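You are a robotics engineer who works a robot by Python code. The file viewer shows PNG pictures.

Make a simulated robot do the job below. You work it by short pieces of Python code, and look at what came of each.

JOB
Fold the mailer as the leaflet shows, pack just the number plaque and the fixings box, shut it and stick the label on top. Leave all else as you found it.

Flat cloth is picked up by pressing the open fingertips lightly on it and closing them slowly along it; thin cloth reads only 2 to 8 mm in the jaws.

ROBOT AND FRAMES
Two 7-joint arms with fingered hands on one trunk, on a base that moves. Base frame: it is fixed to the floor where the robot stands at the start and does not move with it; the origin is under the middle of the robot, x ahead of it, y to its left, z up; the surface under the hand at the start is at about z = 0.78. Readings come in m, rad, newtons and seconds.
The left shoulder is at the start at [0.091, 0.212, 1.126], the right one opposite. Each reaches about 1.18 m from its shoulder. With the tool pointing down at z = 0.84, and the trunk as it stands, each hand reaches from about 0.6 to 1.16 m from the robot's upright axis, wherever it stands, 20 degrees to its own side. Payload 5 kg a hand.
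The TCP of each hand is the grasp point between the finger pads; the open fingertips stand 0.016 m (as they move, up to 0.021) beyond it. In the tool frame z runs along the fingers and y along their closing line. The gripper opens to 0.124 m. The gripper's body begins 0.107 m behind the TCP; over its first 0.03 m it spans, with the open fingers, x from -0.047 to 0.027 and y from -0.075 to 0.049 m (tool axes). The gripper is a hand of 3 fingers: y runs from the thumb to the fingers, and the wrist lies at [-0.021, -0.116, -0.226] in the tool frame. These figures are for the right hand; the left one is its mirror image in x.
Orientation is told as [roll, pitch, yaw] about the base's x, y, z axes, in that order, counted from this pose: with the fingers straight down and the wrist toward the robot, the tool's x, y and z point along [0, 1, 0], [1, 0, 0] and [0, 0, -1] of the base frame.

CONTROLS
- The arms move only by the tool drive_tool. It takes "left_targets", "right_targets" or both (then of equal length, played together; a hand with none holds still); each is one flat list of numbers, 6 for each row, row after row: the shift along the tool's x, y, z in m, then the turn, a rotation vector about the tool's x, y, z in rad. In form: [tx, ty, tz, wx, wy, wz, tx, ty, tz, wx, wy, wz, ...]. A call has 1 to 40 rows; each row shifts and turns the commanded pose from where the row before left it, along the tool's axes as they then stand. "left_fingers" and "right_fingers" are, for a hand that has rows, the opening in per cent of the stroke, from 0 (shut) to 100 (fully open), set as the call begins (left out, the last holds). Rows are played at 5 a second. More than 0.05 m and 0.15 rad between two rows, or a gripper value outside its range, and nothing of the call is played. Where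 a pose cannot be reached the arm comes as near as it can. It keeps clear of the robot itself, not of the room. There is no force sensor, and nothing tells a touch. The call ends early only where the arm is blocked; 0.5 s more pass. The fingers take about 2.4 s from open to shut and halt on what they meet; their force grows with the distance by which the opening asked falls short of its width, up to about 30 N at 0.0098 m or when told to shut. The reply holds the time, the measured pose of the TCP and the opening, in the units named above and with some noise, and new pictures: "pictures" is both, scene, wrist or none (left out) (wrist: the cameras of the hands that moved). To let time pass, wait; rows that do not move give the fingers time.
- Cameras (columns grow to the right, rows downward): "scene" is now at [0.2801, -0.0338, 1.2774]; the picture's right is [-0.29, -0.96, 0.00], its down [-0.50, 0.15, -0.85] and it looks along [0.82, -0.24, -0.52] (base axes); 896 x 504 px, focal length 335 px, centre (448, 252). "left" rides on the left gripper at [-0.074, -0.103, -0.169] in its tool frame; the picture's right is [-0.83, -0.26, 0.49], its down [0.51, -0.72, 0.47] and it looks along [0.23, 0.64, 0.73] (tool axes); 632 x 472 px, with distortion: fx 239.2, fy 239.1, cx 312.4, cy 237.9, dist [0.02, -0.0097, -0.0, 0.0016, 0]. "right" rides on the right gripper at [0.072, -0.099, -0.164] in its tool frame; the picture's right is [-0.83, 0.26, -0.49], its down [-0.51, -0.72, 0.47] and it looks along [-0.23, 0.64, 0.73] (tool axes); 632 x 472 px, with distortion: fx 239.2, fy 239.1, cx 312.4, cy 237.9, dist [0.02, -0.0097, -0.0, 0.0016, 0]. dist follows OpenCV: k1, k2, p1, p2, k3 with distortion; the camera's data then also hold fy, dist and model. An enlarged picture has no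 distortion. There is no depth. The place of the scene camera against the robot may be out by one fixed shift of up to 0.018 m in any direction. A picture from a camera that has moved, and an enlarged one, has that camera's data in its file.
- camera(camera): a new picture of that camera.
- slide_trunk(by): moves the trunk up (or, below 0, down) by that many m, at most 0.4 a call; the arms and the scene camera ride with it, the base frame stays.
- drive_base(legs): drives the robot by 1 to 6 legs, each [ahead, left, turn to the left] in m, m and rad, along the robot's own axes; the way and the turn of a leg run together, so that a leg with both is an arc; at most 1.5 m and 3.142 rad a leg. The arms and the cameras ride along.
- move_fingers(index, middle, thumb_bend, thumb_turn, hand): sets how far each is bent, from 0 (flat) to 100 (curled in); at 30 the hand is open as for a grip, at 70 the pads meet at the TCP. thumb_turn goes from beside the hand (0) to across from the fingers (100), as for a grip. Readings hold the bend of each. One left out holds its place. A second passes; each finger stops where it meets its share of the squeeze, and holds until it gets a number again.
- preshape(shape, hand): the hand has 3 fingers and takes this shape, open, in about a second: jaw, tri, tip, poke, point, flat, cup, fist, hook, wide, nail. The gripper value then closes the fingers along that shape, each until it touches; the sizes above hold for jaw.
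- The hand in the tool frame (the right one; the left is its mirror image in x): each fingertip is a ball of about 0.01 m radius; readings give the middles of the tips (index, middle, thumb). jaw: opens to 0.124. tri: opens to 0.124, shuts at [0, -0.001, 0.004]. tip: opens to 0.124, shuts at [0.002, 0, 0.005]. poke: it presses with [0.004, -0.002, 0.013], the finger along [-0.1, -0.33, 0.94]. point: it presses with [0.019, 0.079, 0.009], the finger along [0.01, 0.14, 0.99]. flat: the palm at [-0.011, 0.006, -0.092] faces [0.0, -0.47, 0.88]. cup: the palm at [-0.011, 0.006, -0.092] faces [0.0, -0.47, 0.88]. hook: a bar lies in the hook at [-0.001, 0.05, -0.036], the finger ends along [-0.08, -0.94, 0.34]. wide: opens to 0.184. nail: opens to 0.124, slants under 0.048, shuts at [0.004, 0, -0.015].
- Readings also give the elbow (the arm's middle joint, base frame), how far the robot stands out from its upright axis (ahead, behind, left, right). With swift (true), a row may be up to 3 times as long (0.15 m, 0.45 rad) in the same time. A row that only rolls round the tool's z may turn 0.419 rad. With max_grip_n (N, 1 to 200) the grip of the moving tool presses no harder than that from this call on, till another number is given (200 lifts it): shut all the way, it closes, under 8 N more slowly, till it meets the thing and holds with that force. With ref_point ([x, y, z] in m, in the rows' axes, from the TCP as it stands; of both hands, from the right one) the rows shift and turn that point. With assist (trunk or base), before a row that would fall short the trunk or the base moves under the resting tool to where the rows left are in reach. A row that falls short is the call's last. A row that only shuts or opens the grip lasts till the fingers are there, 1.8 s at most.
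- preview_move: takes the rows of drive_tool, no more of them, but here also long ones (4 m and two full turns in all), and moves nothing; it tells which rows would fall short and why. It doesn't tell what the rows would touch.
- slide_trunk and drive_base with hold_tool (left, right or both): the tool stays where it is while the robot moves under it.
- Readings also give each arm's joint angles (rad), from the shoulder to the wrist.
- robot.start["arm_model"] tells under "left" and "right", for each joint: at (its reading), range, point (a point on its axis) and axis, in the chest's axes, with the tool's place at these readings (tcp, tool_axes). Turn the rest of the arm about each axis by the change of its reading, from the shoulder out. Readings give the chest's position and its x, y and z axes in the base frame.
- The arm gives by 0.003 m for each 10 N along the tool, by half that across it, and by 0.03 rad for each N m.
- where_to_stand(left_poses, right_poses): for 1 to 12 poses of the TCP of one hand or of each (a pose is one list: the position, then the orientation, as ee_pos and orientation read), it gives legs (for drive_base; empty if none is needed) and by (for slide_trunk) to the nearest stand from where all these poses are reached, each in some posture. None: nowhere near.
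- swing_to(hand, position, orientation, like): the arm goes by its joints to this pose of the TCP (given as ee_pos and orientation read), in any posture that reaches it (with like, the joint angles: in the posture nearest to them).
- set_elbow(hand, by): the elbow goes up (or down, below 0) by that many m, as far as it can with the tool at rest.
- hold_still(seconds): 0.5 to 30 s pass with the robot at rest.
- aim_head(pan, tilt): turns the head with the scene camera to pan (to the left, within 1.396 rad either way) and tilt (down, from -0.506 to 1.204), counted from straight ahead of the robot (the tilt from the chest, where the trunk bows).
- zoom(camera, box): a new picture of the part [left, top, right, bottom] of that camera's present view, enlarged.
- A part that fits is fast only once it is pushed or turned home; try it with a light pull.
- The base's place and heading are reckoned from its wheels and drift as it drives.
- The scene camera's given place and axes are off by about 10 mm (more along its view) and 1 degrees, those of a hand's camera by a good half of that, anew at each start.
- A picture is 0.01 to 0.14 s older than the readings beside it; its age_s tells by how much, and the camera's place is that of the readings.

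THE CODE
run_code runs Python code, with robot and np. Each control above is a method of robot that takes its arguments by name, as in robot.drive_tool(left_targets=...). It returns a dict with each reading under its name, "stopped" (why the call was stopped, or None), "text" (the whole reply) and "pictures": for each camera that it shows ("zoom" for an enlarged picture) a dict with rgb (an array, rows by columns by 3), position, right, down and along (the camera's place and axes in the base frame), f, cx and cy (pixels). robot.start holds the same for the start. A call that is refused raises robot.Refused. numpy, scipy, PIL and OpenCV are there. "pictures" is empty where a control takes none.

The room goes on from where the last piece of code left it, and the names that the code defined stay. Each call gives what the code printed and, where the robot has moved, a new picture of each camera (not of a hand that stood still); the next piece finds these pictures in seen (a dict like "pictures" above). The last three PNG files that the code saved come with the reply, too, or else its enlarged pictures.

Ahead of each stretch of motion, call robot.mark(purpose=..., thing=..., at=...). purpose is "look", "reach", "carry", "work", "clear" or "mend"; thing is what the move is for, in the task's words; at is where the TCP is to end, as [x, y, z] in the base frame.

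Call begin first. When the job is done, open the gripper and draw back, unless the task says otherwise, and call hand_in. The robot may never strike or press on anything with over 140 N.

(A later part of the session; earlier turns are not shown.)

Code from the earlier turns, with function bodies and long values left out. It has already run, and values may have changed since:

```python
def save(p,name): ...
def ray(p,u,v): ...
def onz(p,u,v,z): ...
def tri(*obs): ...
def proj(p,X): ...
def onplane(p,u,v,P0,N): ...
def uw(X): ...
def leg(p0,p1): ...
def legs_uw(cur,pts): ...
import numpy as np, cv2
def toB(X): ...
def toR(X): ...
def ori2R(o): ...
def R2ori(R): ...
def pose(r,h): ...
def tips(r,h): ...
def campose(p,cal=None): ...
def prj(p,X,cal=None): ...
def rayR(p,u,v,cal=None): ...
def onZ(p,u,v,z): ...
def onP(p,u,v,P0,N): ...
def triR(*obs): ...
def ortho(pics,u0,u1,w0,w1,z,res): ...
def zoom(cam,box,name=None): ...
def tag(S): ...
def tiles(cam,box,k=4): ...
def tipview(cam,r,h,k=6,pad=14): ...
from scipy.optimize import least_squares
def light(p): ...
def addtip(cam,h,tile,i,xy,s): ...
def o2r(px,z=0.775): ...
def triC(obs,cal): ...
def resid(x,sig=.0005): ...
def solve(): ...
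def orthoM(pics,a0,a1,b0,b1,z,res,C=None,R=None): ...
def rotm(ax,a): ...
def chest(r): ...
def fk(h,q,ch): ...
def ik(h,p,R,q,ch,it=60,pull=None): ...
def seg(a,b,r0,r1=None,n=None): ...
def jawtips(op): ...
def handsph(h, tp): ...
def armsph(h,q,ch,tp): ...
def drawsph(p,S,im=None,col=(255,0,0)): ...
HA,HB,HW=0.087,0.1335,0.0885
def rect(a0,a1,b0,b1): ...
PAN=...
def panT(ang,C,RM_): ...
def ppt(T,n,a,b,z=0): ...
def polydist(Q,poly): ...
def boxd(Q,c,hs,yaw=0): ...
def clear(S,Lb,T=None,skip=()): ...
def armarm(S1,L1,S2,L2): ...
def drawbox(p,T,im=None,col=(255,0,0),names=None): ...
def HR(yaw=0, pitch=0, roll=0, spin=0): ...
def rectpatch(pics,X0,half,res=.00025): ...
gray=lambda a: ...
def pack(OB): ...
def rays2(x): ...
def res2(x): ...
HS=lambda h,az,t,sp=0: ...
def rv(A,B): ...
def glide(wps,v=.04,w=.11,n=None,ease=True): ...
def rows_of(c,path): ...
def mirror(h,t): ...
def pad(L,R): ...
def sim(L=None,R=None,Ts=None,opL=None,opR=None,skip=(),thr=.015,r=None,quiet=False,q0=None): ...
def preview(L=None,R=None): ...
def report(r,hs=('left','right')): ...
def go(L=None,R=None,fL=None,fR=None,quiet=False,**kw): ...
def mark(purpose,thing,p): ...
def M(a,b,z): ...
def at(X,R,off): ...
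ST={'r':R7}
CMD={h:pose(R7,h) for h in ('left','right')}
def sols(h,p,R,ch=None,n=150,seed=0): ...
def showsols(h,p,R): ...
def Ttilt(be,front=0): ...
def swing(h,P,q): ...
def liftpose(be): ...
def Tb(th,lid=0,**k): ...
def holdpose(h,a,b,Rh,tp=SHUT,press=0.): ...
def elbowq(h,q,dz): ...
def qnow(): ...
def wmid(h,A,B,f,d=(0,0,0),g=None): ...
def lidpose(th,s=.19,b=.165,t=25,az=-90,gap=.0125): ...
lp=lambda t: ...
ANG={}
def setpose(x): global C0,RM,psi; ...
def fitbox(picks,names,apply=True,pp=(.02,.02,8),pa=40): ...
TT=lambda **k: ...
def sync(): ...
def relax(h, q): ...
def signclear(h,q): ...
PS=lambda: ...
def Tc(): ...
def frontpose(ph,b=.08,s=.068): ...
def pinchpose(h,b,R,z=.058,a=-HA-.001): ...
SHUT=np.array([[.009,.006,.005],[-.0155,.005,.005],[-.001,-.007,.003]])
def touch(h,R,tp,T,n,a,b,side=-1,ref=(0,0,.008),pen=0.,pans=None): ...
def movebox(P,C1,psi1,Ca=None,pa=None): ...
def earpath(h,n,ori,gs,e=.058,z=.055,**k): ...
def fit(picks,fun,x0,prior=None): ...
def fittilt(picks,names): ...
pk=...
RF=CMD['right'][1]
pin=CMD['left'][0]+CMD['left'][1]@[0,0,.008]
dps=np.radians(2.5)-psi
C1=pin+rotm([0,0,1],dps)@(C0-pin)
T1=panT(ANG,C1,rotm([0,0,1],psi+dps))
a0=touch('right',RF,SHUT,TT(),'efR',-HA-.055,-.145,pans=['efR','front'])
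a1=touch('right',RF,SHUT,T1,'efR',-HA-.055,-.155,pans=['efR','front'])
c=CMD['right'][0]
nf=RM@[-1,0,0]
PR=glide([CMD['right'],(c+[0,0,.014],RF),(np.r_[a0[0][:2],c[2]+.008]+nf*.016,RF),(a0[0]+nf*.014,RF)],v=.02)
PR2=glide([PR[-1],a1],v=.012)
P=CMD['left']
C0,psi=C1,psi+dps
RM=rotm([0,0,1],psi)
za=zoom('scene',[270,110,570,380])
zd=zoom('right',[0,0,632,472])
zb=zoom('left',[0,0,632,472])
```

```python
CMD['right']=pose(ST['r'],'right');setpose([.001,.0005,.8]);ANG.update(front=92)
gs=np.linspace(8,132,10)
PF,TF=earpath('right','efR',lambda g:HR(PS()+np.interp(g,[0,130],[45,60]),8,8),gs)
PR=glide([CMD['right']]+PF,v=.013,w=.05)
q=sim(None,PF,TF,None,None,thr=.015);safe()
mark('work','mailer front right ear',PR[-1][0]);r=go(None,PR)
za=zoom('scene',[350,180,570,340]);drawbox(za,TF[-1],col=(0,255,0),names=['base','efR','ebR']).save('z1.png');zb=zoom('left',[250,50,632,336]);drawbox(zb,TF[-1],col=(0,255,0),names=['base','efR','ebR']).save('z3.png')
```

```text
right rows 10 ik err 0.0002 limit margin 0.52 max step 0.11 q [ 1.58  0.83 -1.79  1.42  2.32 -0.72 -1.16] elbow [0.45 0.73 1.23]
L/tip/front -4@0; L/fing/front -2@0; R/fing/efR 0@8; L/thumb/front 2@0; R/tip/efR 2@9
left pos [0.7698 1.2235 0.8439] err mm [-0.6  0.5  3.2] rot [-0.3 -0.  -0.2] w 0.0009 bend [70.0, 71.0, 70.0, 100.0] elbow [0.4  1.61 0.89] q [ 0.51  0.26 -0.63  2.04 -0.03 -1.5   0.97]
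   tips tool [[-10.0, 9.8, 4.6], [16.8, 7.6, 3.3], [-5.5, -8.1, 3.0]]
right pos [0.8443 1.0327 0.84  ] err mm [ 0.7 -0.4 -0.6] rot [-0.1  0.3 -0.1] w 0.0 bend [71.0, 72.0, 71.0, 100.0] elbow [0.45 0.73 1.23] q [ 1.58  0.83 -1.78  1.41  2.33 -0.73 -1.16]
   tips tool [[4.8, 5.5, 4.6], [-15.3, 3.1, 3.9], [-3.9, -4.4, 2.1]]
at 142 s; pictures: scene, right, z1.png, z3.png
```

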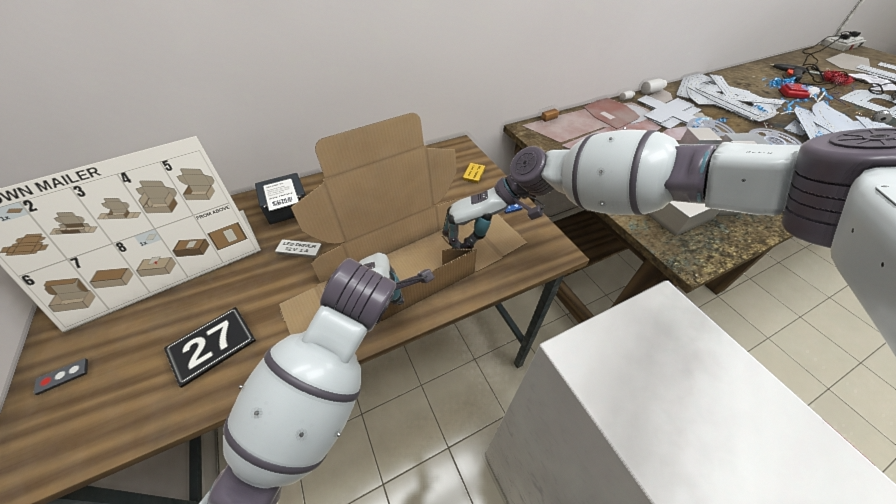

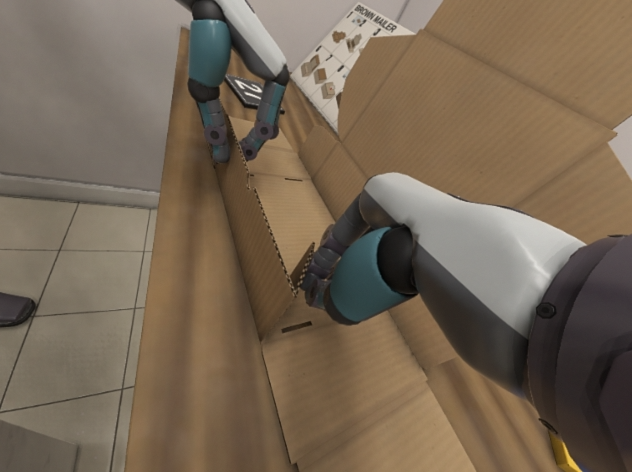

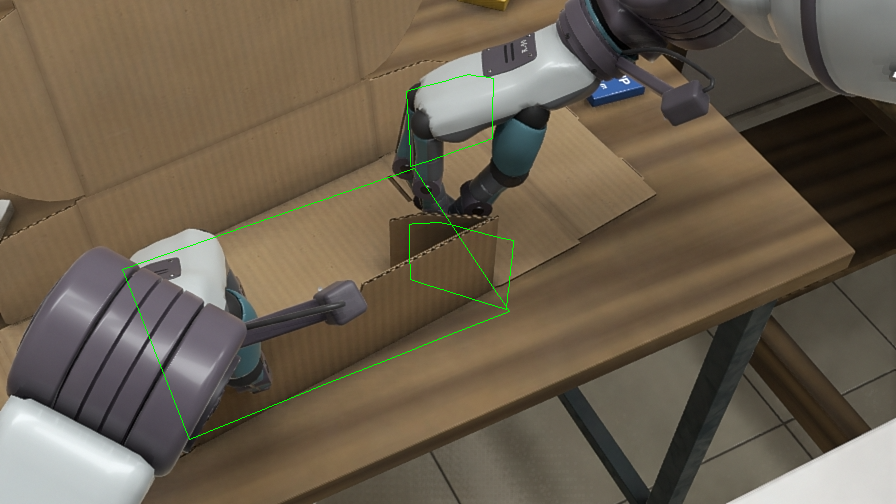

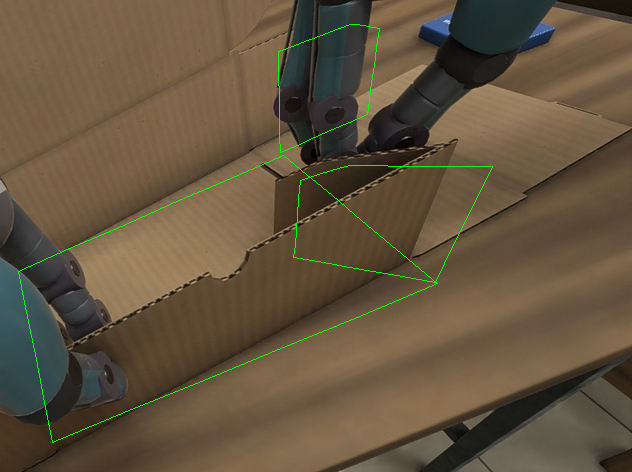

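```python
c=CMD['right'];PR=glide([c,(c[0]+RM@[.012,-.045,0],c[1]),(c[0]+RM@[.05,-.115,.005],c[1])],v=.03)
mark('clear','mailer front right ear',PR[-1][0]);r=go(None,PR)
za=zoom('scene',[270,100,570,370],'z1.png');zd=zoom('right',[0,0,632,472],'z2.png');zb=zoom('left',[0,0,632,472],'z3.png')
```

```text
left pos [0.7702 1.2207 0.8433] err mm [-0.2 -2.3  2.6] rot [-0.3  0.1 -0.1] w 0.0014 bend [70.0, 70.0, 71.0, 100.0] elbow [0.4  1.61 0.88] q [ 0.52  0.26 -0.63  2.04 -0.03 -1.5   0.97]
   tips tool [[-7.1, 10.1, 3.6], [15.6, 9.0, 2.8], [-3.7, -8.1, 2.8]]
right pos [0.9026 0.9209 0.846 ] err mm [ 2.5 -0.3  0.4] rot [-0.2  0.2  0. ] w 0.0 bend [71.0, 71.0, 72.0, 100.0] elbow [0.47 0.75 1.22] q [ 1.55  0.77 -1.69  1.04  2.43 -1.   -1.38]
   tips tool [[9.8, 4.1, 4.9], [-14.8, 2.7, 4.0], [-2.0, -2.8, 1.2]]
at 144 s; pictures: scene, right, z1.png, z2.png, z3.png
```

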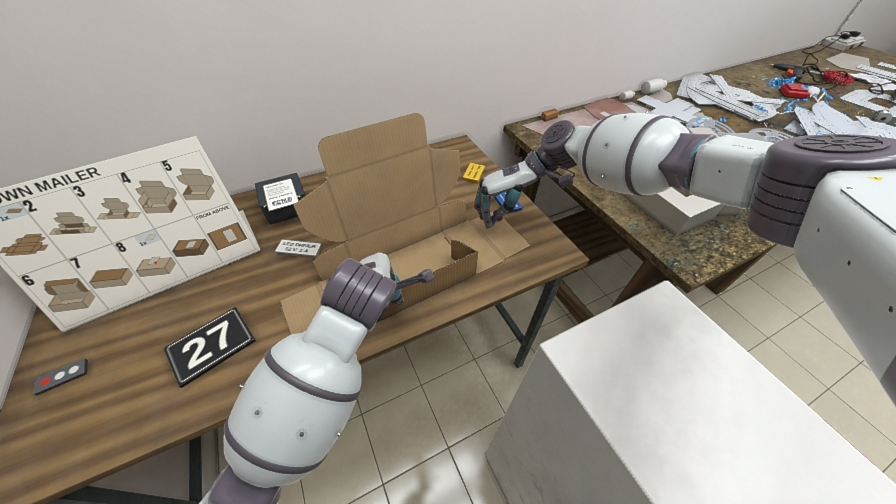

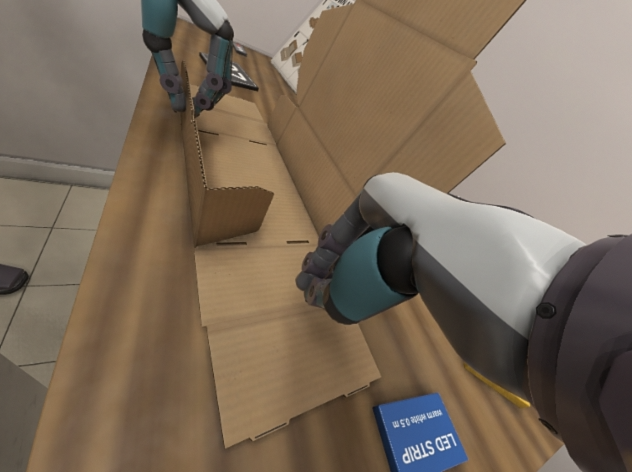

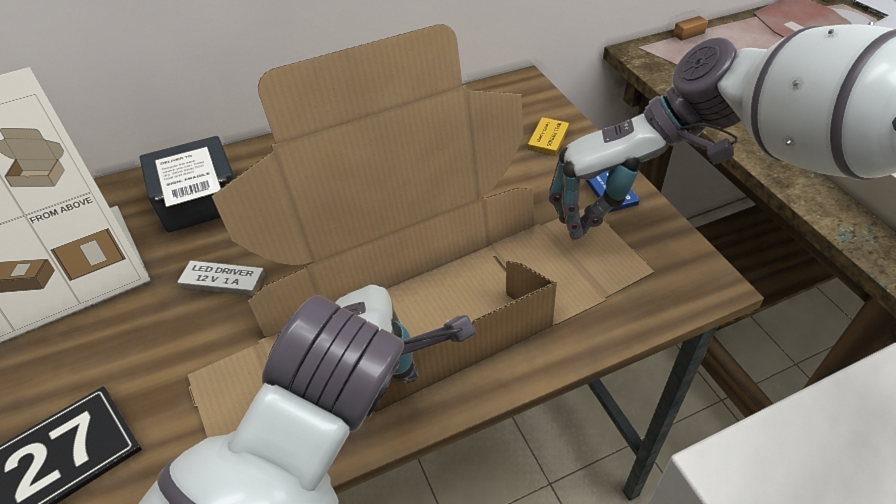

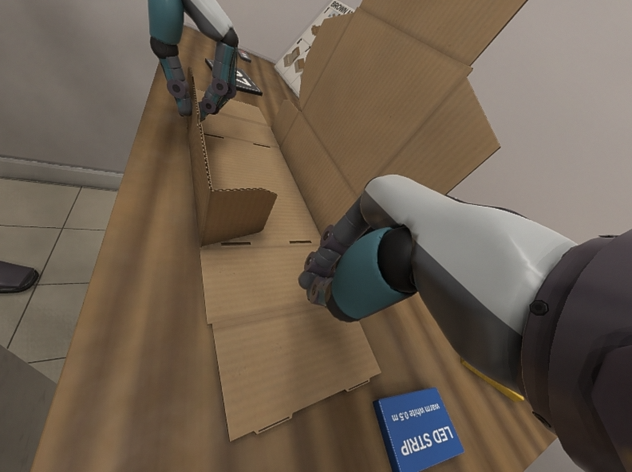

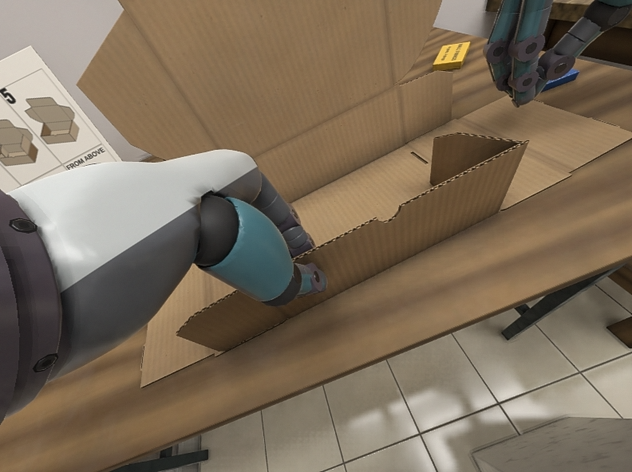

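```python
ANG.update(efR=100)
x=fitbox([(za,189,376,'innL',.0815,.316),(za,653,271,'innR',-.0815,-.316),(za,500,262,'base',.046,-.1277),(za,212,195,'flL',.311,.203),(za,522,95,'flR',.311,-.203),(za,249,301,'ebL',.158,.2135),(za,532,189,'ebR',.158,-.2135),(za,557,283,'front',-.1755,-.1305),(za,507,262,'efR',-.158,-.2135),
(zb,419,158,'base',.046,-.1277),(zb,176,334,'efL',-.158,.2135),(zb,140,387,'innL',-.0815,.316),(zb,77,86,'flL',.311,.203),(zb,527,142,'front',-.1755,-.1305),(zb,433,139,'efR',-.158,-.2135),(zd,381,372,'innR',.0815,-.316),(zd,230,441,'innR',-.0815,-.316),(zd,277,195,'efR',-.158,-.2135),(zd,500,146,'flR',.311,-.203),(zd,300,242,'base',.046,-.1277),(zd,236,243,'base',-.046,-.1277),(zd,211,192,'front',-.1755,-.1305)],['back','lid','front','efR'],pp=(.1,.1,30))
gs=np.linspace(0,128,11)
for az,t in [(85,45),(75,42)]:
    PB,TB=earpath('right','ebR',lambda g:HS('right',PS()+az+np.interp(g,[0,130],[10,-10]),t),gs)
    b0=(PB[0][0]+RM@[.014,0,0],PB[0][1]);b1=(b0[0]+RM@[0,-.07,.01],b0[1])
    PA=glide([CMD['right'],wmid('right',CMD['right'],b1,.6,(-.01,0,.015),.8),b1,b0],v=.03)
    q2=sim(None,PA,TT(),None,SHUT,thr=.025);print(ST['risk']);sim(None,PB,TB,None,SHUT,thr=.025,q0=q2);print(ST['risk']);preview(None,PA+PB)
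```

```text
fit [  0.0043   0.006    4.6953  81.5047  -0.7928  92.0784 108.4284] res mm [2.9 3.5 3.3 2.6 2.  2.3 1.8 1.8 1.8 2.1 2.7 4.  2.9 1.7 1.6 1.5 0.7 2.3 2.3 2.1 2.  4.1]
C0 [0.8677 1.1508 0.7798] psi 8.0 {'back': 81.5, 'lid': -0.8, 'front': 92.1, 'flL': 0, 'efR': 108.4}
right rows 15 ik err 0.0266 limit margin 0.06 max step 0.30 q [ 1.44  0.26 -1.34  0.09  2.47 -1.16 -0.75] elbow [0.6  0.95 1.15]
L/tip/front -2@0; L/fing/front -0@0; L/thumb/front 1@0; R/thumb/ebR 12@14; R/tip/ebR 16@8; L/fing/efL 21@0; L/tip/efL 24@0; R/fing/ebR 24@8
[('right', 'ik')]
right rows 11 ik err 0.1540 limit margin 0.06 max step 0.51 q [ 1.36  0.28 -1.18  0.09  2.46 -1.26 -0.67] elbow [0.58 0.94 1.12]
L/tip/front -2@0; L/fing/front -0@0; L/thumb/front 1@0; R/tip/table 2@10; R/thumb/ebR 6@0; R/fing/table 7@10; R/tip/outR 9@10; R/fing/outR 15@10; R/thumb/outR 19@10; R/tip/strR 21@5; R/thumb/table 21@10; L/fing/efL 21@0; R/tip/ebR 23@0; R/tip/innR 23@5; R/fing/strR 24@7; L/tip/efL 24@0
[('right', 'ik')]
preview: right hand would fall short: row 11, 12 (row 11: the arm is stretched; short by 0.029 m and 0.07 rad; another posture of the arm reaches the last pose; with assist the robot looks for a place from which the rows are in reach)
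right rows 16 ik err 0.0067 limit margin 0.20 max step 0.38 q [ 1.35  0.49 -1.3   0.6   2.42 -0.83 -0.47] elbow [0.53 0.86 1.13]
L/tip/front -2@0; L/fing/front -0@0; L/thumb/front 1@0; R/thumb/ebR 12@15; R/tip/ebR 16@9; L/fing/efL 21@0; L/tip/efL 24@0
[('right', 'ik')]
right rows 11 ik err 0.0002 limit margin 0.43 max step 0.18 q [ 1.7   0.83 -2.14  1.56  2.3   0.16  0.3 ] elbow [0.46 0.73 1.26]
L/tip/front -2@0; R/thumb/ebR -1@3; R/tip/ebR -1@5; L/fing/front -0@0; L/thumb/front 1@0; R/fing/ebR 7@10; R/thumb/efR 14@10; L/fing/efL 21@0; L/tip/efL 24@0
[]
preview: right hand would fall short: row 12, 13 (row 12: the arm is stretched; short by 0.007 m and 0.017 rad; another posture of the arm reaches the last pose; with assist the robot looks for a place from which the rows are in reach)
at 144 s; pictures: scene
```

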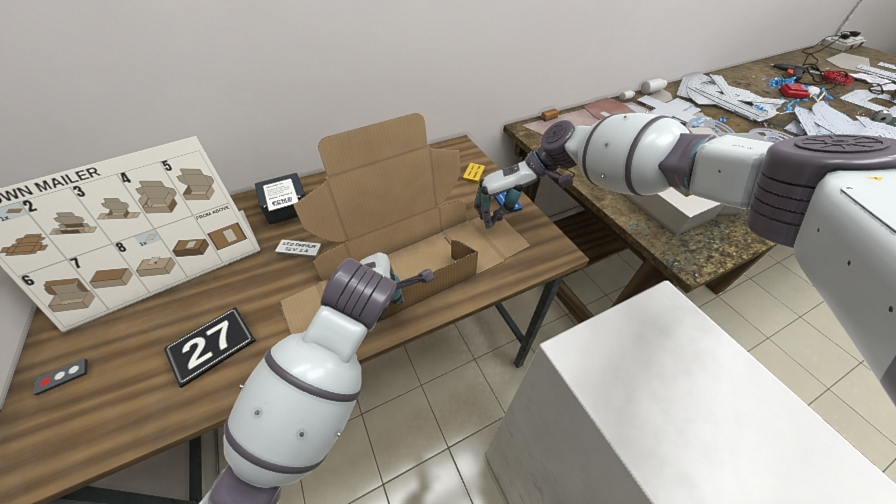

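```python
gs=np.linspace(0,95,9)
for az,t in [(65,42),(58,42),(62,36)]:
    PB,TB=earpath('right','ebR',lambda g:HS('right',PS()+az+np.interp(g,[0,130],[0,5]),t),gs,e=.056,z=.052)
    b0=(PB[0][0]+RM@[.008,0,0],PB[0][1]);b1=(b0[0]+RM@[-.005,-.062,.005],b0[1])
    PA=glide([CMD['right'],wmid('right',CMD['right'],b1,.5,(-.02,0,.01),.75),b1,b0],v=.03)
    print(az,t);q2=sim(None,PA,TT(),None,SHUT,thr=.025);print(ST['risk']);sim(None,PB,TB,None,SHUT,thr=.025,q0=q2);print(ST['risk']);preview(None,PA+PB)
```

```text
65 42
right rows 18 ik err 0.0001 limit margin 0.39 max step 0.10 q [ 1.39  0.64 -1.57  0.97  2.43 -0.28 -0.09] elbow [0.5  0.8  1.15]
L/tip/front -2@0; L/fing/front -0@0; L/thumb/front 1@0; R/thumb/ebR 6@17; R/tip/ebR 9@11; R/fing/ebR 20@9; L/fing/efL 21@0; R/tip/table 22@17; L/tip/efL 24@0
[]
right rows 9 ik err 0.0002 limit margin 0.43 max step 0.09 q [ 1.49  0.9  -1.81  1.47  2.38 -0.06  0.03] elbow [0.42 0.72 1.21]
L/tip/front -2@0; R/thumb/ebR -1@0; R/tip/ebR -1@8; L/fing/front -0@0; L/thumb/front 1@0; R/fing/ebR 8@8; L/fing/efL 21@0; R/tip/table 22@0; L/tip/efL 24@0
[]
preview: every row is in reach
58 42
right rows 19 ik err 0.0001 limit margin 0.39 max step 0.11 q [ 1.48  0.65 -1.78  1.05  2.45 -0.08  0.1 ] elbow [0.51 0.79 1.18]
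L/tip/front -2@0; L/fing/front -0@0; L/thumb/front 1@0; R/thumb/ebR 5@18; R/tip/ebR 12@10; R/tip/table 21@18; L/fing/efL 21@0; R/fing/ebR 22@9; L/tip/efL 24@0
[]
right rows 9 ik err 0.0000 limit margin 0.39 max step 0.09 q [ 1.66  0.87 -2.08  1.54  2.46  0.16  0.14] elbow [0.44 0.72 1.25]
L/tip/front -2@0; R/tip/ebR -1@7; R/thumb/ebR -1@4; L/fing/front -0@0; L/thumb/front 1@0; R/fing/ebR 8@8; R/tip/table 21@0; L/fing/efL 21@0; L/tip/efL 24@0
[]
preview: every row is in reach
62 36
right rows 19 ik err 0.0001 limit margin 0.39 max step 0.10 q [ 1.28  0.62 -1.37  0.94  2.42 -0.3  -0.13] elbow [0.48 0.81 1.12]
L/tip/front -2@0; L/fing/front -0@0; L/thumb/front 1@0; R/thumb/ebR 4@18; R/tip/ebR 9@10; R/fing/ebR 20@10; R/tip/table 20@18; L/fing/efL 21@0; L/tip/efL 24@0
[]
right rows 9 ik err 0.0002 limit margin 0.44 max step 0.09 q [ 1.3   0.91 -1.56  1.46  2.39 -0.08 -0.01] elbow [0.39 0.72 1.16]
L/tip/front -2@0; R/thumb/ebR -1@3; R/tip/ebR -1@6; L/fing/front -0@0; L/thumb/front 1@0; R/fing/ebR 9@8; R/tip/table 20@0; L/fing/efL 21@0; L/tip/efL 24@0
[]
preview: every row is in reach
at 144 s; pictures: scene
```

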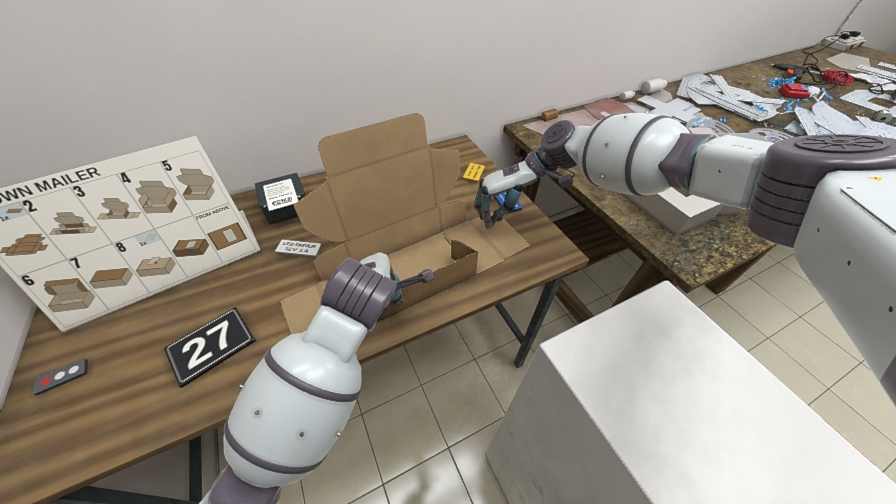

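```python
az,t=65,42;oriB=lambda g:HS('right',PS()+az+np.interp(g,[0,130],[0,5]),t)
PB,TB=earpath('right','ebR',oriB,gs,e=.056,z=.052)
b0=(PB[0][0]+RM@[.008,0,0],PB[0][1]);b1=(b0[0]+RM@[-.005,-.062,.005],b0[1])
PA=glide([CMD['right'],wmid('right',CMD['right'],b1,.5,(-.02,0,.01),.75),b1,b0],v=.03)
P=CMD['left'];mark('reach','mailer back right ear',b0[0]);r=go([(P[0]-[0,0,.0015],P[1])],PA,quiet=True)
zb=zoom('left',[300,0,632,250],'z2.png')
PR=glide([CMD['right']]+PB,v=.014,w=.05);mark('work','mailer back right ear',PR[-1][0]);r=go(None,PR)
za=zoom('scene',[350,170,570,330]);drawbox(za,TB[-1],col=(0,255,0),names=['base','efR','ebR']).save('z1.png');zb=zoom('left',[250,20,632,306]);drawbox(zb,TB[-1],col=(0,255,0),names=['base','efR','ebR']).save('z3.png')
```

```text
left pos [0.766  1.2258 0.8469] err mm [-4.4  2.8  7.7] rot [-0.1 -0.2  0. ] w 0.0005 bend [71.0, 71.0, 70.0, 100.0] elbow [0.4  1.61 0.89] q [ 0.51  0.26 -0.62  2.05 -0.02 -1.51  0.96]
   tips tool [[-7.5, 8.2, 3.9], [15.7, 8.3, 3.0], [-2.0, -9.2, 3.3]]
right pos [0.9267 1.0013 0.8532] err mm [ 3.  -9.7  8.2] rot [ 0.5  0.4 -0.2] w 0.0 bend [70.0, 71.0, 71.0, 100.0] elbow [0.41 0.71 1.2 ] q [ 1.43  0.91 -1.7   1.44  2.22 -0.13  0.16]
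   tips tool [[10.0, 6.1, 6.3], [-16.0, 6.0, 5.2], [-1.9, 3.0, -1.1]]
at 152 s; pictures: scene, right, left, z2.png, z1.png, z3.png
```

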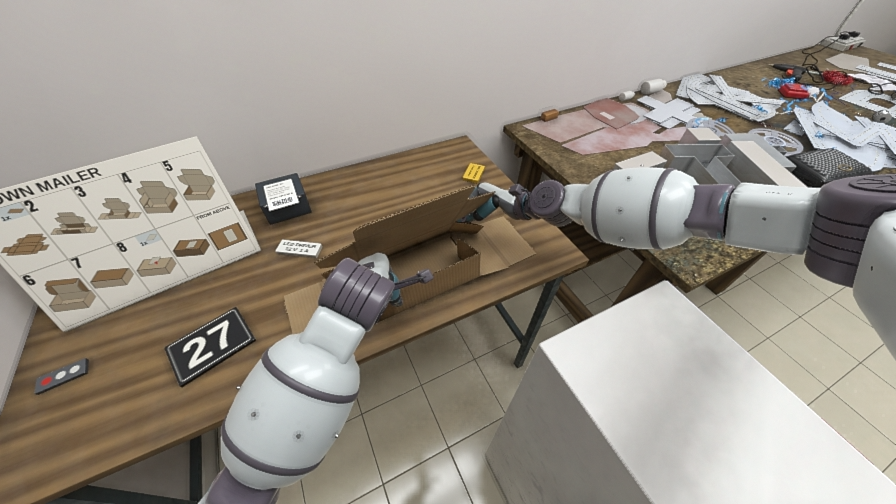

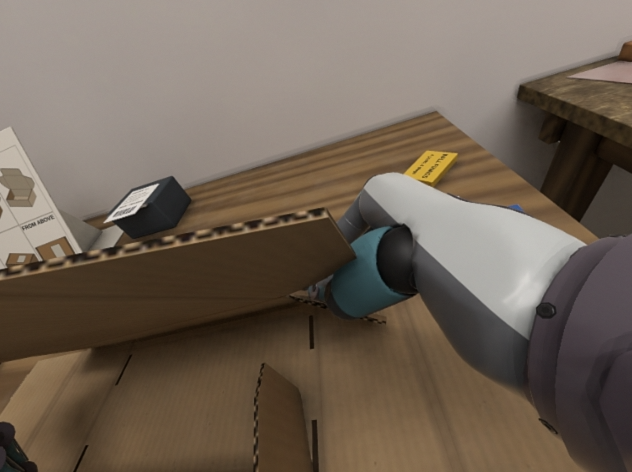

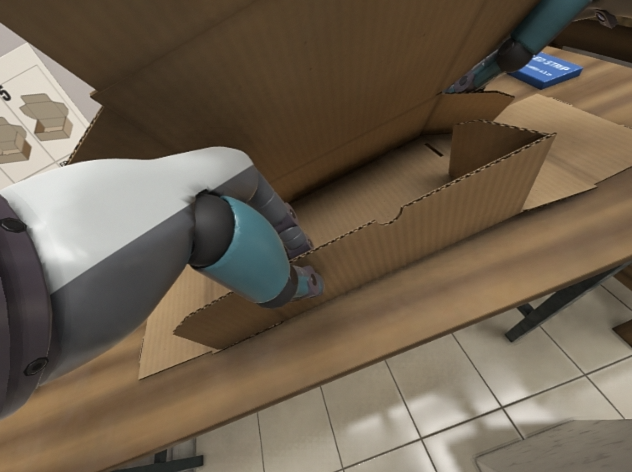

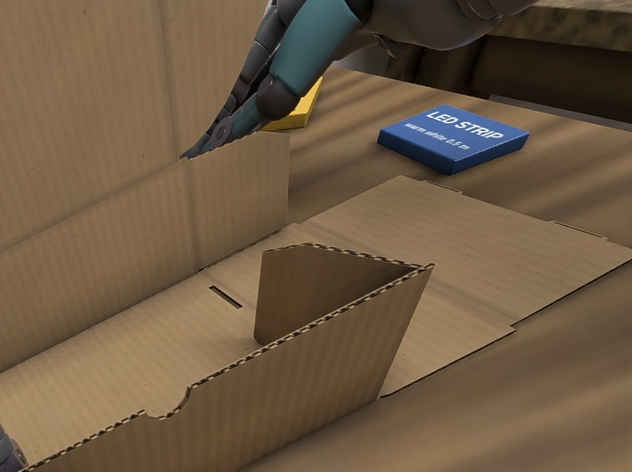

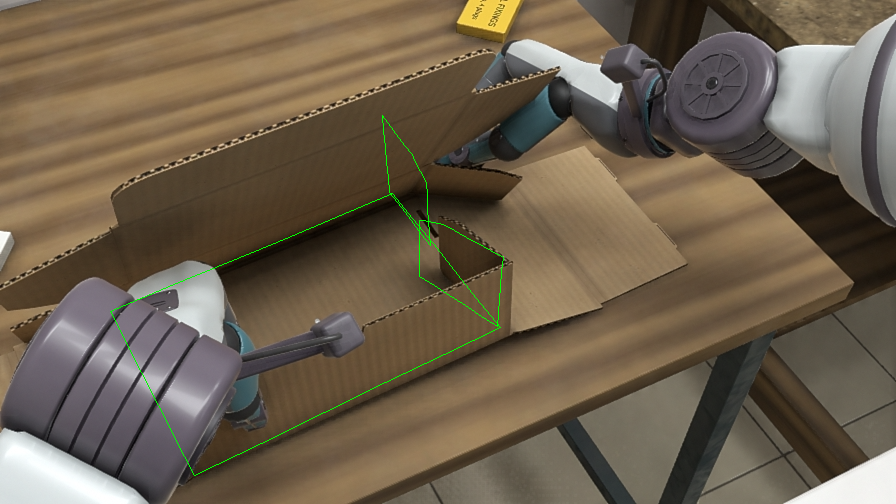

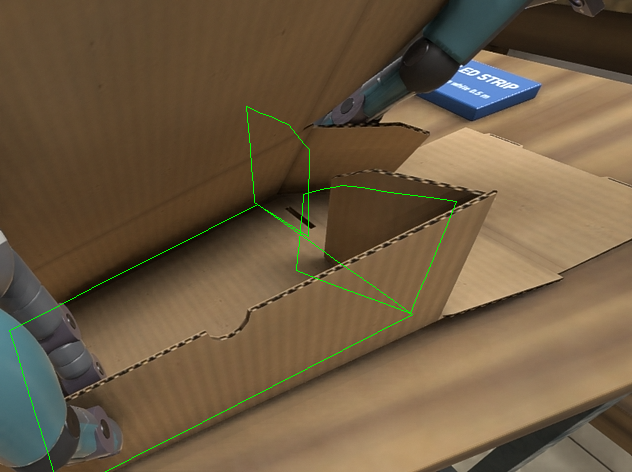

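```python
back=glide([CMD['right']]+PB[::-1][1:]+[b0],v=.025,w=.08)
mark('mend','mailer back wall',back[-1][0]);r=go(None,back)
za=zoom('scene',[270,100,570,370],'z1.png');zd=zoom('right',[0,0,632,472],'z2.png');zb=zoom('left',[0,0,632,472],'z3.png')
```

```text
left pos [0.7702 1.2223 0.8433] err mm [-0.2 -0.7  4.1] rot [-0.1  0.1  0.1] w 0.0004 bend [70.0, 70.0, 70.0, 100.0] elbow [0.4  1.61 0.89] q [ 0.51  0.26 -0.63  2.04 -0.03 -1.5   0.96]
   tips tool [[-7.6, 8.9, 4.2], [14.6, 9.9, 3.8], [-3.6, -8.6, 3.4]]
right pos [1.0592 0.9813 0.8274] err mm [ 2.  -2.3  0.4] rot [ 0.   0.  -0.1] w 0.0 bend [69.0, 71.0, 71.0, 100.0] elbow [0.49 0.8  1.14] q [ 1.35  0.63 -1.48  0.96  2.3  -0.31 -0.01]
   tips tool [[8.9, 4.0, 5.0], [-16.0, 6.0, 5.2], [-2.5, -1.5, 1.2]]
at 154 s; pictures: scene, right, left, z1.png, z2.png, z3.png
```

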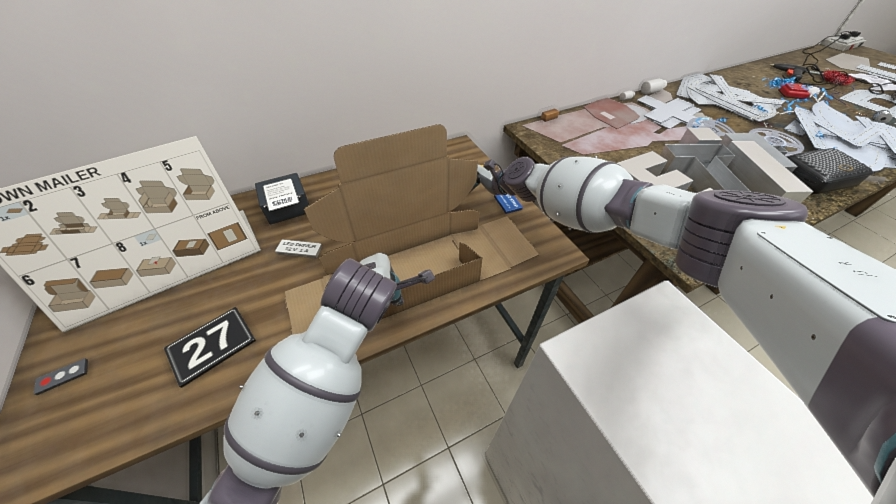

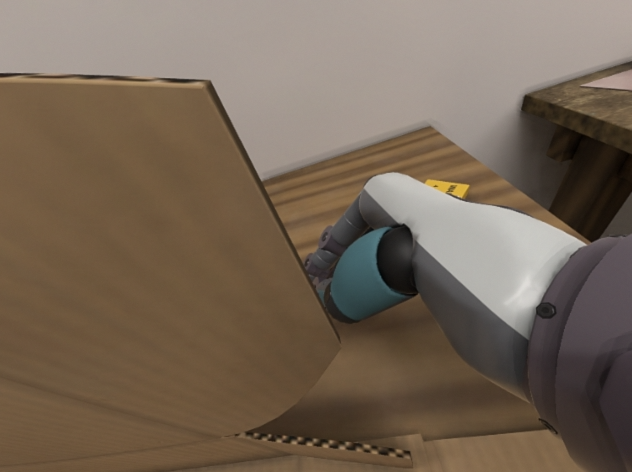

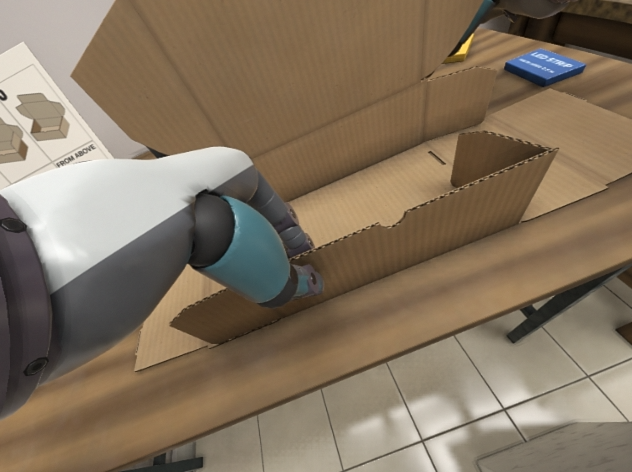

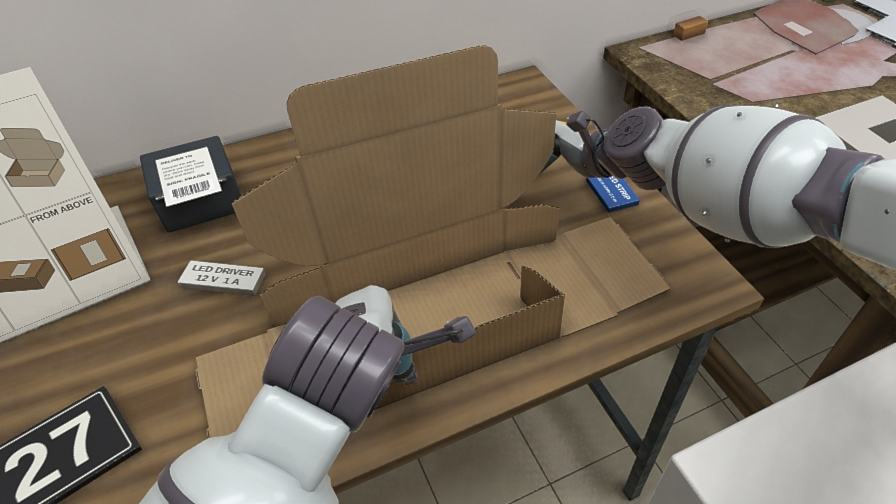

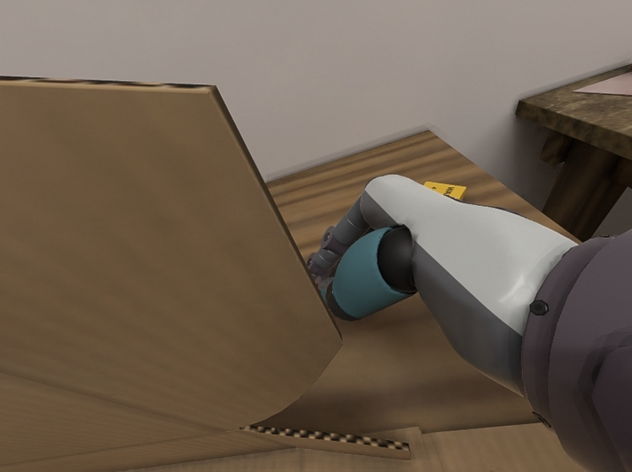

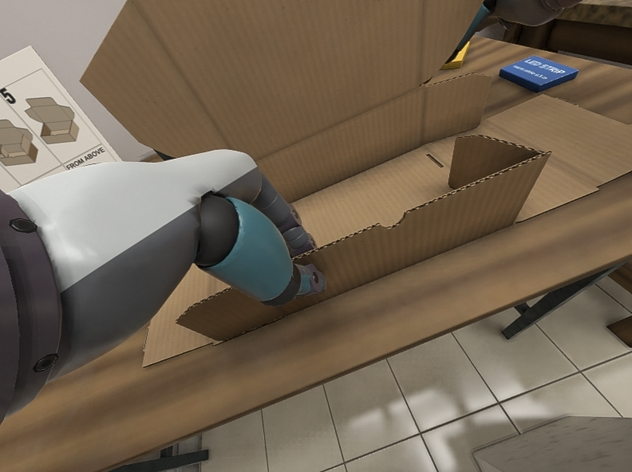

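```python
ANG.update(back=90,ebR=15)
x=fitbox([(za,196,357,'innL',.0815,.316),(za,669,290,'innR',-.0815,-.316),(za,614,218,'innR',.0815,-.316),(za,514,270,'base',.046,-.1277),(za,234,203,'flL',.311,.203),(za,556,113,'flR',.311,-.203),(za,261,294,'ebL',.158,.2135),(za,559,209,'ebR',.158,-.2135),(za,564,295,'front',-.1755,-.1305),(za,522,268,'efR',-.158,-.2135),(za,299,156,'lid',.345,.1233),(za,503,108,'lid',.345,-.1233),
(zb,435,161,'base',.046,-.1277),(zb,176,321,'efL',-.158,.2135),(zb,142,367,'innL',-.0815,.316),(zb,80,79,'flL',.311,.203),(zb,550,153,'front',-.1755,-.1305),(zb,457,137,'efR',-.158,-.2135),(zb,492,76,'ebR',.158,-.2135),(zd,216,86,'flR',.311,-.203),(zd,342,340,'flR',.249,-.203),(zd,410,448,'ebR',.158,-.2135)],['back','lid','front','efR','ebR','flR'],pp=(.1,.1,30))
```

```text
fit [ -0.0068  -0.0075  -5.6762  90.4536   0.4088  90.8757 103.0079   9.7351  -3.3788] res mm [0.8 2.6 4.6 0.6 4.1 2.5 2.  2.9 0.6 3.6 4.5 2.7 0.4 3.2 0.5 3.3 0.7 1.1 1.6 2.4 3.3 1.9]
C0 [0.8609 1.1433 0.7798] psi 2.3 {'back': 90.5, 'lid': 0.4, 'front': 90.9, 'flL': 0, 'efR': 103.0, 'ebR': 9.7, 'flR': -3.4}
at 154 s; pictures: none, as the robot has not moved
```

```python
ANG.update(flR=-2,back=90,lid=0)
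def earpose(h,n,g,R,op,e=.06,zt=.016,T=None,pen=0.):
    sg=1 if n[-1]=='L' else -1;sa=-1 if n[1]=='f' else 1;tp=jawtips(op);T=T or TT(**{n:g})
    S,Lb=handsph(h,tp);ref=mirror(h,tp)[1]+[0,0,.003];m=np.array([l in('tip','fing') for l in Lb]);m&=S[:,1]>0
    Q=S[m,:3]@R.T;N=-T[n][0][:,2];X=ppt(T,n,sa*(HA+zt),sg*(.1305+e))-R@ref
    for g_ in np.arange(.06,0,-.0005):
        d=polydist((Q+X+N*g_-T[n][1])@T[n][0],PAN[n][3])-S[m,3]
        if d.min()<=-pen: break
    ST['cz']=(Q+X+N*g_)[d.argmin()][2]-C0[2]
    return (X+N*g_,R)
OPE=40
oriB=lambda g:HS('right',PS()+np.interp(g,[10,60,118],[86,92,112]),np.interp(g,[10,118],[38,42]),np.interp(g,[10,80,118],[18,18,8]))
gs=np.linspace(10,118,10);PB=[]
for g in gs: PB.append(earpose('right','ebR',g,oriB(g),OPE));print(round(g),round(ST['cz'],3),end='; ')
TB=[TT(ebR=g) for g in gs]
b0=(PB[0][0]+RM@[.014,0,.002],PB[0][1]);b1=(b0[0]+RM@[0,-.05,.008],b0[1])
c=CMD['right'];c1=(c[0]+RM@[-.012,-.06,.008],c[1])
PA=glide([c,c1,b1],v=.02,w=.07);PA2=glide([b1,b0],v=.02)
print(oriB(10));q2=sim(None,PA+PA2,TT(),None,[0,0,0,5,10,15,20,25,30,35,40],thr=.02);print(ST['risk'],len(PA));sim(None,PB,TB,None,OPE,thr=.02,q0=q2);print(ST['risk']);preview(None,PA+PA2+PB)
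```

```text
10 0.016; 22 0.016; 34 0.034; 46 0.034; 58 0.034; 70 0.034; 82 0.034; 94 0.034; 106 0.034; 118 0.034; [[ 0.3261  0.9451  0.0231]
 [ 0.5762 -0.2181  0.7877]
 [ 0.7494 -0.2435 -0.6157]]
right rows 16 ik err 0.0002 limit margin 0.52 max step 0.06 q [ 1.38  0.84 -1.59  1.21  2.28 -0.44  0.2 ] elbow [0.43 0.74 1.18]
R/tip/ebR -5@8; L/tip/front -3@0; L/fing/front -1@0; L/thumb/front 1@0; R/thumb/ebR 3@8; R/cam/flR 4@0; R/tip/table 10@15; R/tip/outR 12@15; R/fing/table 15@15; R/fing/ebR 15@15; R/fing/outR 17@15; R/tip/strR 19@12; R/tip/innR 19@12
[] 11
right rows 10 ik err 0.0001 limit margin 0.51 max step 0.15 q [ 1.27  0.82 -1.43  1.21  2.35 -0.81 -0.38] elbow [0.42 0.74 1.15]
L/tip/front -3@0; L/fing/front -1@0; R/tip/ebR -1@2; L/thumb/front 1@0; R/tip/efR 1@9; R/fing/ebR 2@0; R/tip/outR 6@5; R/tip/base 6@9; R/tip/table 8@5; R/thumb/efR 9@9; R/fing/outR 11@0; R/fing/base 12@9; R/fing/table 13@0; R/fing/efR 19@9; R/fing/flR 19@9; R/fing/strR 19@0
[]
preview: every row is in reach
at 154 s; pictures: scene
```

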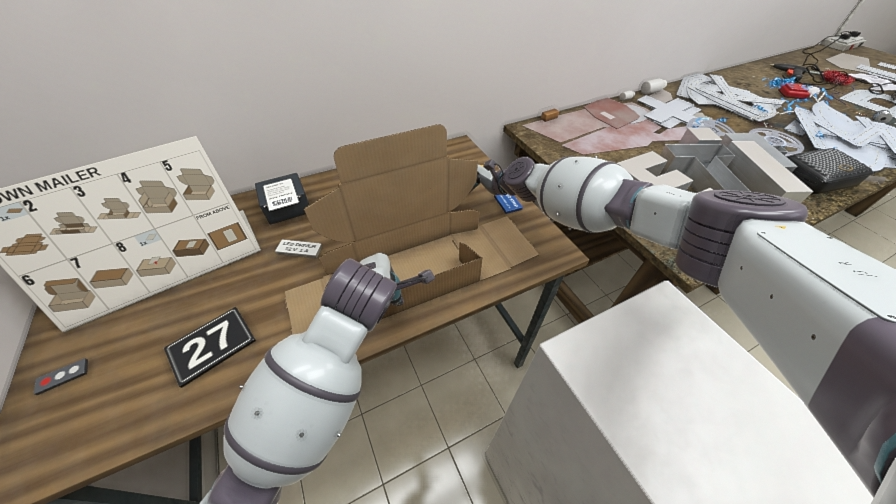

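```python
oriB=lambda g:HS('right',PS()+np.interp(g,[10,60,118],[88,98,114]),np.interp(g,[10,118],[42,45]),np.interp(g,[10,60,118],[32,36,15]))
gs=np.linspace(10,118,10);PB=[]
for g in gs: PB.append(earpose('right','ebR',g,oriB(g),OPE,e=np.interp(g,[70,118],[.064,.054]),zt=.017));print(round(g),round(ST['cz'],3),end='; ')
b0=(PB[0][0]+RM@[.012,0,.002],PB[0][1]);b1=(b0[0]+RM@[0,-.058,.008],b0[1])
c=CMD['right'];c1=(c[0]+RM@[-.008,-.075,.008],c[1])
PA=glide([c,c1,b1],v=.02,w=.07);PA2=glide([b1,b0],v=.02)
q2=sim(None,PA+PA2,TT(),None,[0,0,0,5,10,15,20,25,30,35,40],thr=.02);print(ST['risk'],len(PA));sim(None,PB,TB,None,OPE,thr=.02,q0=q2);print(ST['risk']);preview(None,PA+PA2+PB)
```

```text
10 0.017; 22 0.017; 34 0.017; 46 0.032; 58 0.032; 70 0.032; 82 0.033; 94 0.033; 106 0.034; 118 0.034; right rows 17 ik err 0.0001 limit margin 0.51 max step 0.12 q [ 1.62  0.8  -1.92  1.26  2.09 -0.41  0.7 ] elbow [0.47 0.74 1.24]
L/tip/front -3@0; R/tip/ebR -1@9; L/fing/front -1@0; L/thumb/front 1@0; R/cam/flR 4@0; R/thumb/ebR 6@9; R/tip/table 11@16; R/tip/outR 12@16; R/fing/ebR 13@16; R/fing/table 16@16; R/tip/strR 17@14; R/fing/outR 17@16; R/tip/innR 18@13
[] 12
right rows 10 ik err 0.0002 limit margin 0.56 max step 0.20 q [ 1.39  0.83 -1.59  1.26  2.3  -0.73 -0.22] elbow [0.43 0.74 1.18]
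L/tip/front -3@0; L/fing/front -1@0; R/tip/ebR -0@7; L/thumb/front 1@0; R/fing/ebR 2@0; R/tip/efR 2@9; R/tip/outR 7@0; R/tip/base 7@9; R/tip/table 9@0; R/thumb/efR 9@9; R/fing/flR 12@9; R/fing/outR 13@0; R/fing/base 14@9; R/fing/table 14@0; R/thumb/ebR 16@4; R/fing/strR 18@0
[]
preview: every row is in reach
at 154 s; pictures: scene
```

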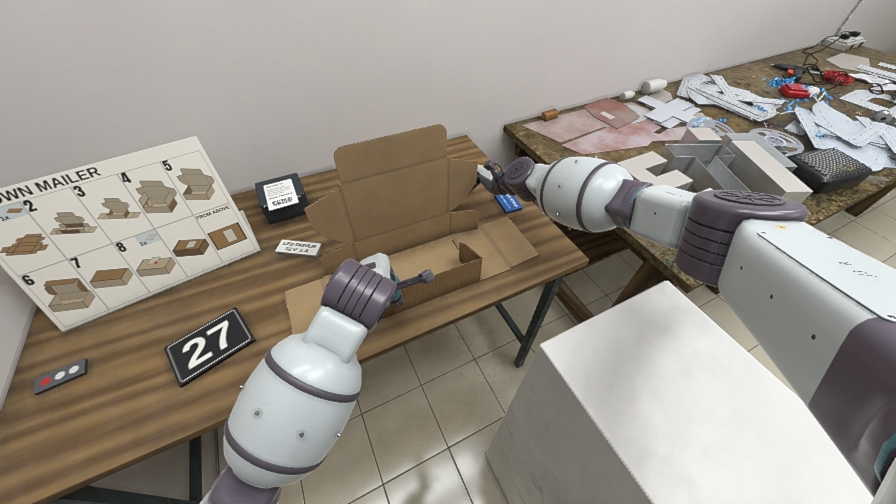

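```python
b1=(b0[0]+RM@[0,-.07,.008],b0[1]);c1=(c[0]+RM@[-.008,-.085,.008],c[1])
PA=glide([c,c1,b1,b0],v=.024,w=.08)
sim(None,PA,TT(),None,[0,0,0,5,10,15,20,25,30,35,40],thr=.01);safe()
mark('mend','mailer back right ear',b0[0]);r=go(None,PA,fR=OPE)
print((tips(r,'right')-C0)@RM);zb=zoom('left',[380,0,632,190],'z2.png')
```

```text
right rows 14 ik err 0.0001 limit margin 0.51 max step 0.15 q [ 1.62  0.8  -1.92  1.26  2.08 -0.41  0.7 ] elbow [0.47 0.74 1.24]
L/tip/front -3@0; L/fing/front -1@0; L/thumb/front 1@0; R/cam/flR 5@0
left pos [0.7702 1.2223 0.8429] err mm [-0.2 -0.7  3.7] rot [-0.2 -0.  -0. ] w 0.0015 bend [70.0, 70.0, 70.0, 100.0] elbow [0.4  1.61 0.88] q [ 0.51  0.26 -0.63  2.04 -0.03 -1.5   0.97]
   tips tool [[-7.6, 8.9, 4.2], [13.8, 9.7, 3.7], [-3.4, -8.0, 3.2]]
right pos [0.9479 0.9668 0.8289] err mm [ 1.1 -0.5  0.9] rot [-0.2  0.1 -0.1] w 0.0485 bend [54.0, 54.0, 55.0, 100.0] elbow [0.47 0.74 1.24] q [ 1.63  0.8  -1.94  1.26  2.1  -0.4   0.7 ]
   tips tool [[9.3, 34.3, 5.2], [-16.3, 34.9, 5.2], [-0.3, -35.3, 3.4]]
[[ 0.1137 -0.1841  0.0381]
 [ 0.1001 -0.1983  0.0217]
 [ 0.0502 -0.1638  0.0604]]
at 158 s; pictures: scene, right, z2.png
```

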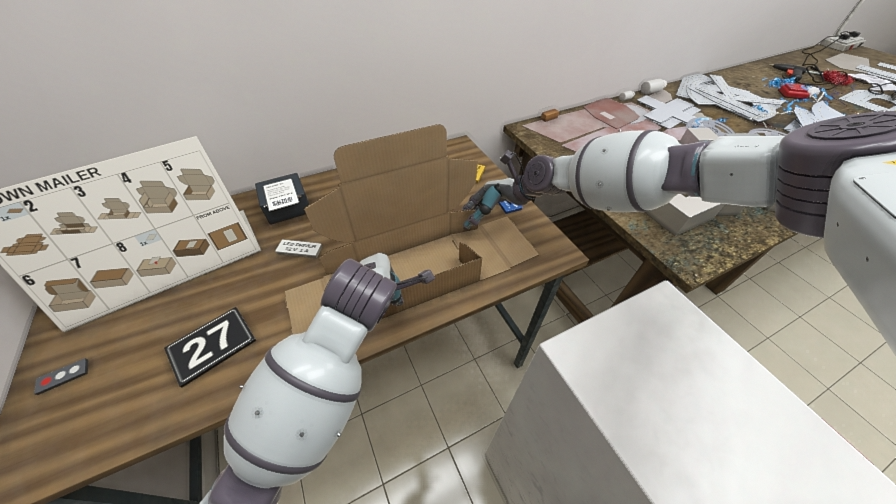

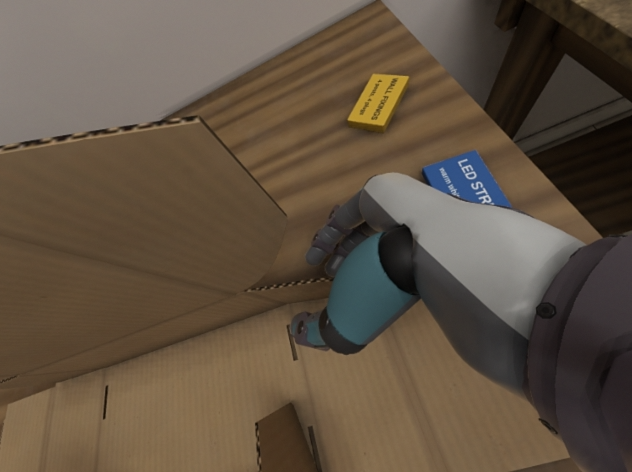

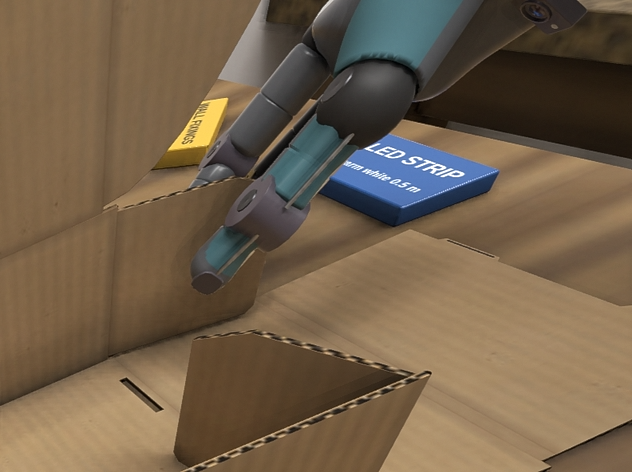

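```python
PR=glide([CMD['right']]+PB[:5],v=.012,w=.05);mark('work','mailer back right ear',PR[-1][0]);r=go(None,PR)
za=zoom('scene',[350,120,570,320]);drawbox(za,TB[4],col=(0,255,0),names=['base','efR','ebR','lid']).save('z1.png');zb=zoom('left',[300,0,632,250]);drawbox(zb,TB[4],col=(0,255,0),names=['base','efR','ebR']).save('z3.png')
```

```text
left pos [0.7702 1.2228 0.843 ] err mm [-0.2 -0.2  3.8] rot [-0.2 -0.  -0. ] w 0.0008 bend [70.0, 70.0, 70.0, 100.0] elbow [0.4  1.61 0.89] q [ 0.52  0.26 -0.63  2.04 -0.03 -1.5   0.96]
   tips tool [[-9.5, 9.2, 3.9], [13.8, 9.7, 3.7], [-3.4, -8.0, 3.2]]
right pos [0.89   0.9763 0.8274] err mm [ 1.4 -3.1  0.8] rot [ 0.   0.1 -0. ] w 0.05 bend [53.0, 54.0, 53.0, 100.0] elbow [0.45 0.72 1.25] q [ 1.66  0.86 -1.96  1.38  2.06 -0.47  0.65]
   tips tool [[7.6, 35.7, 4.9], [-15.9, 33.5, 4.5], [-0.3, -35.3, 3.4]]
at 160 s; pictures: scene, right, z1.png, z3.png
```

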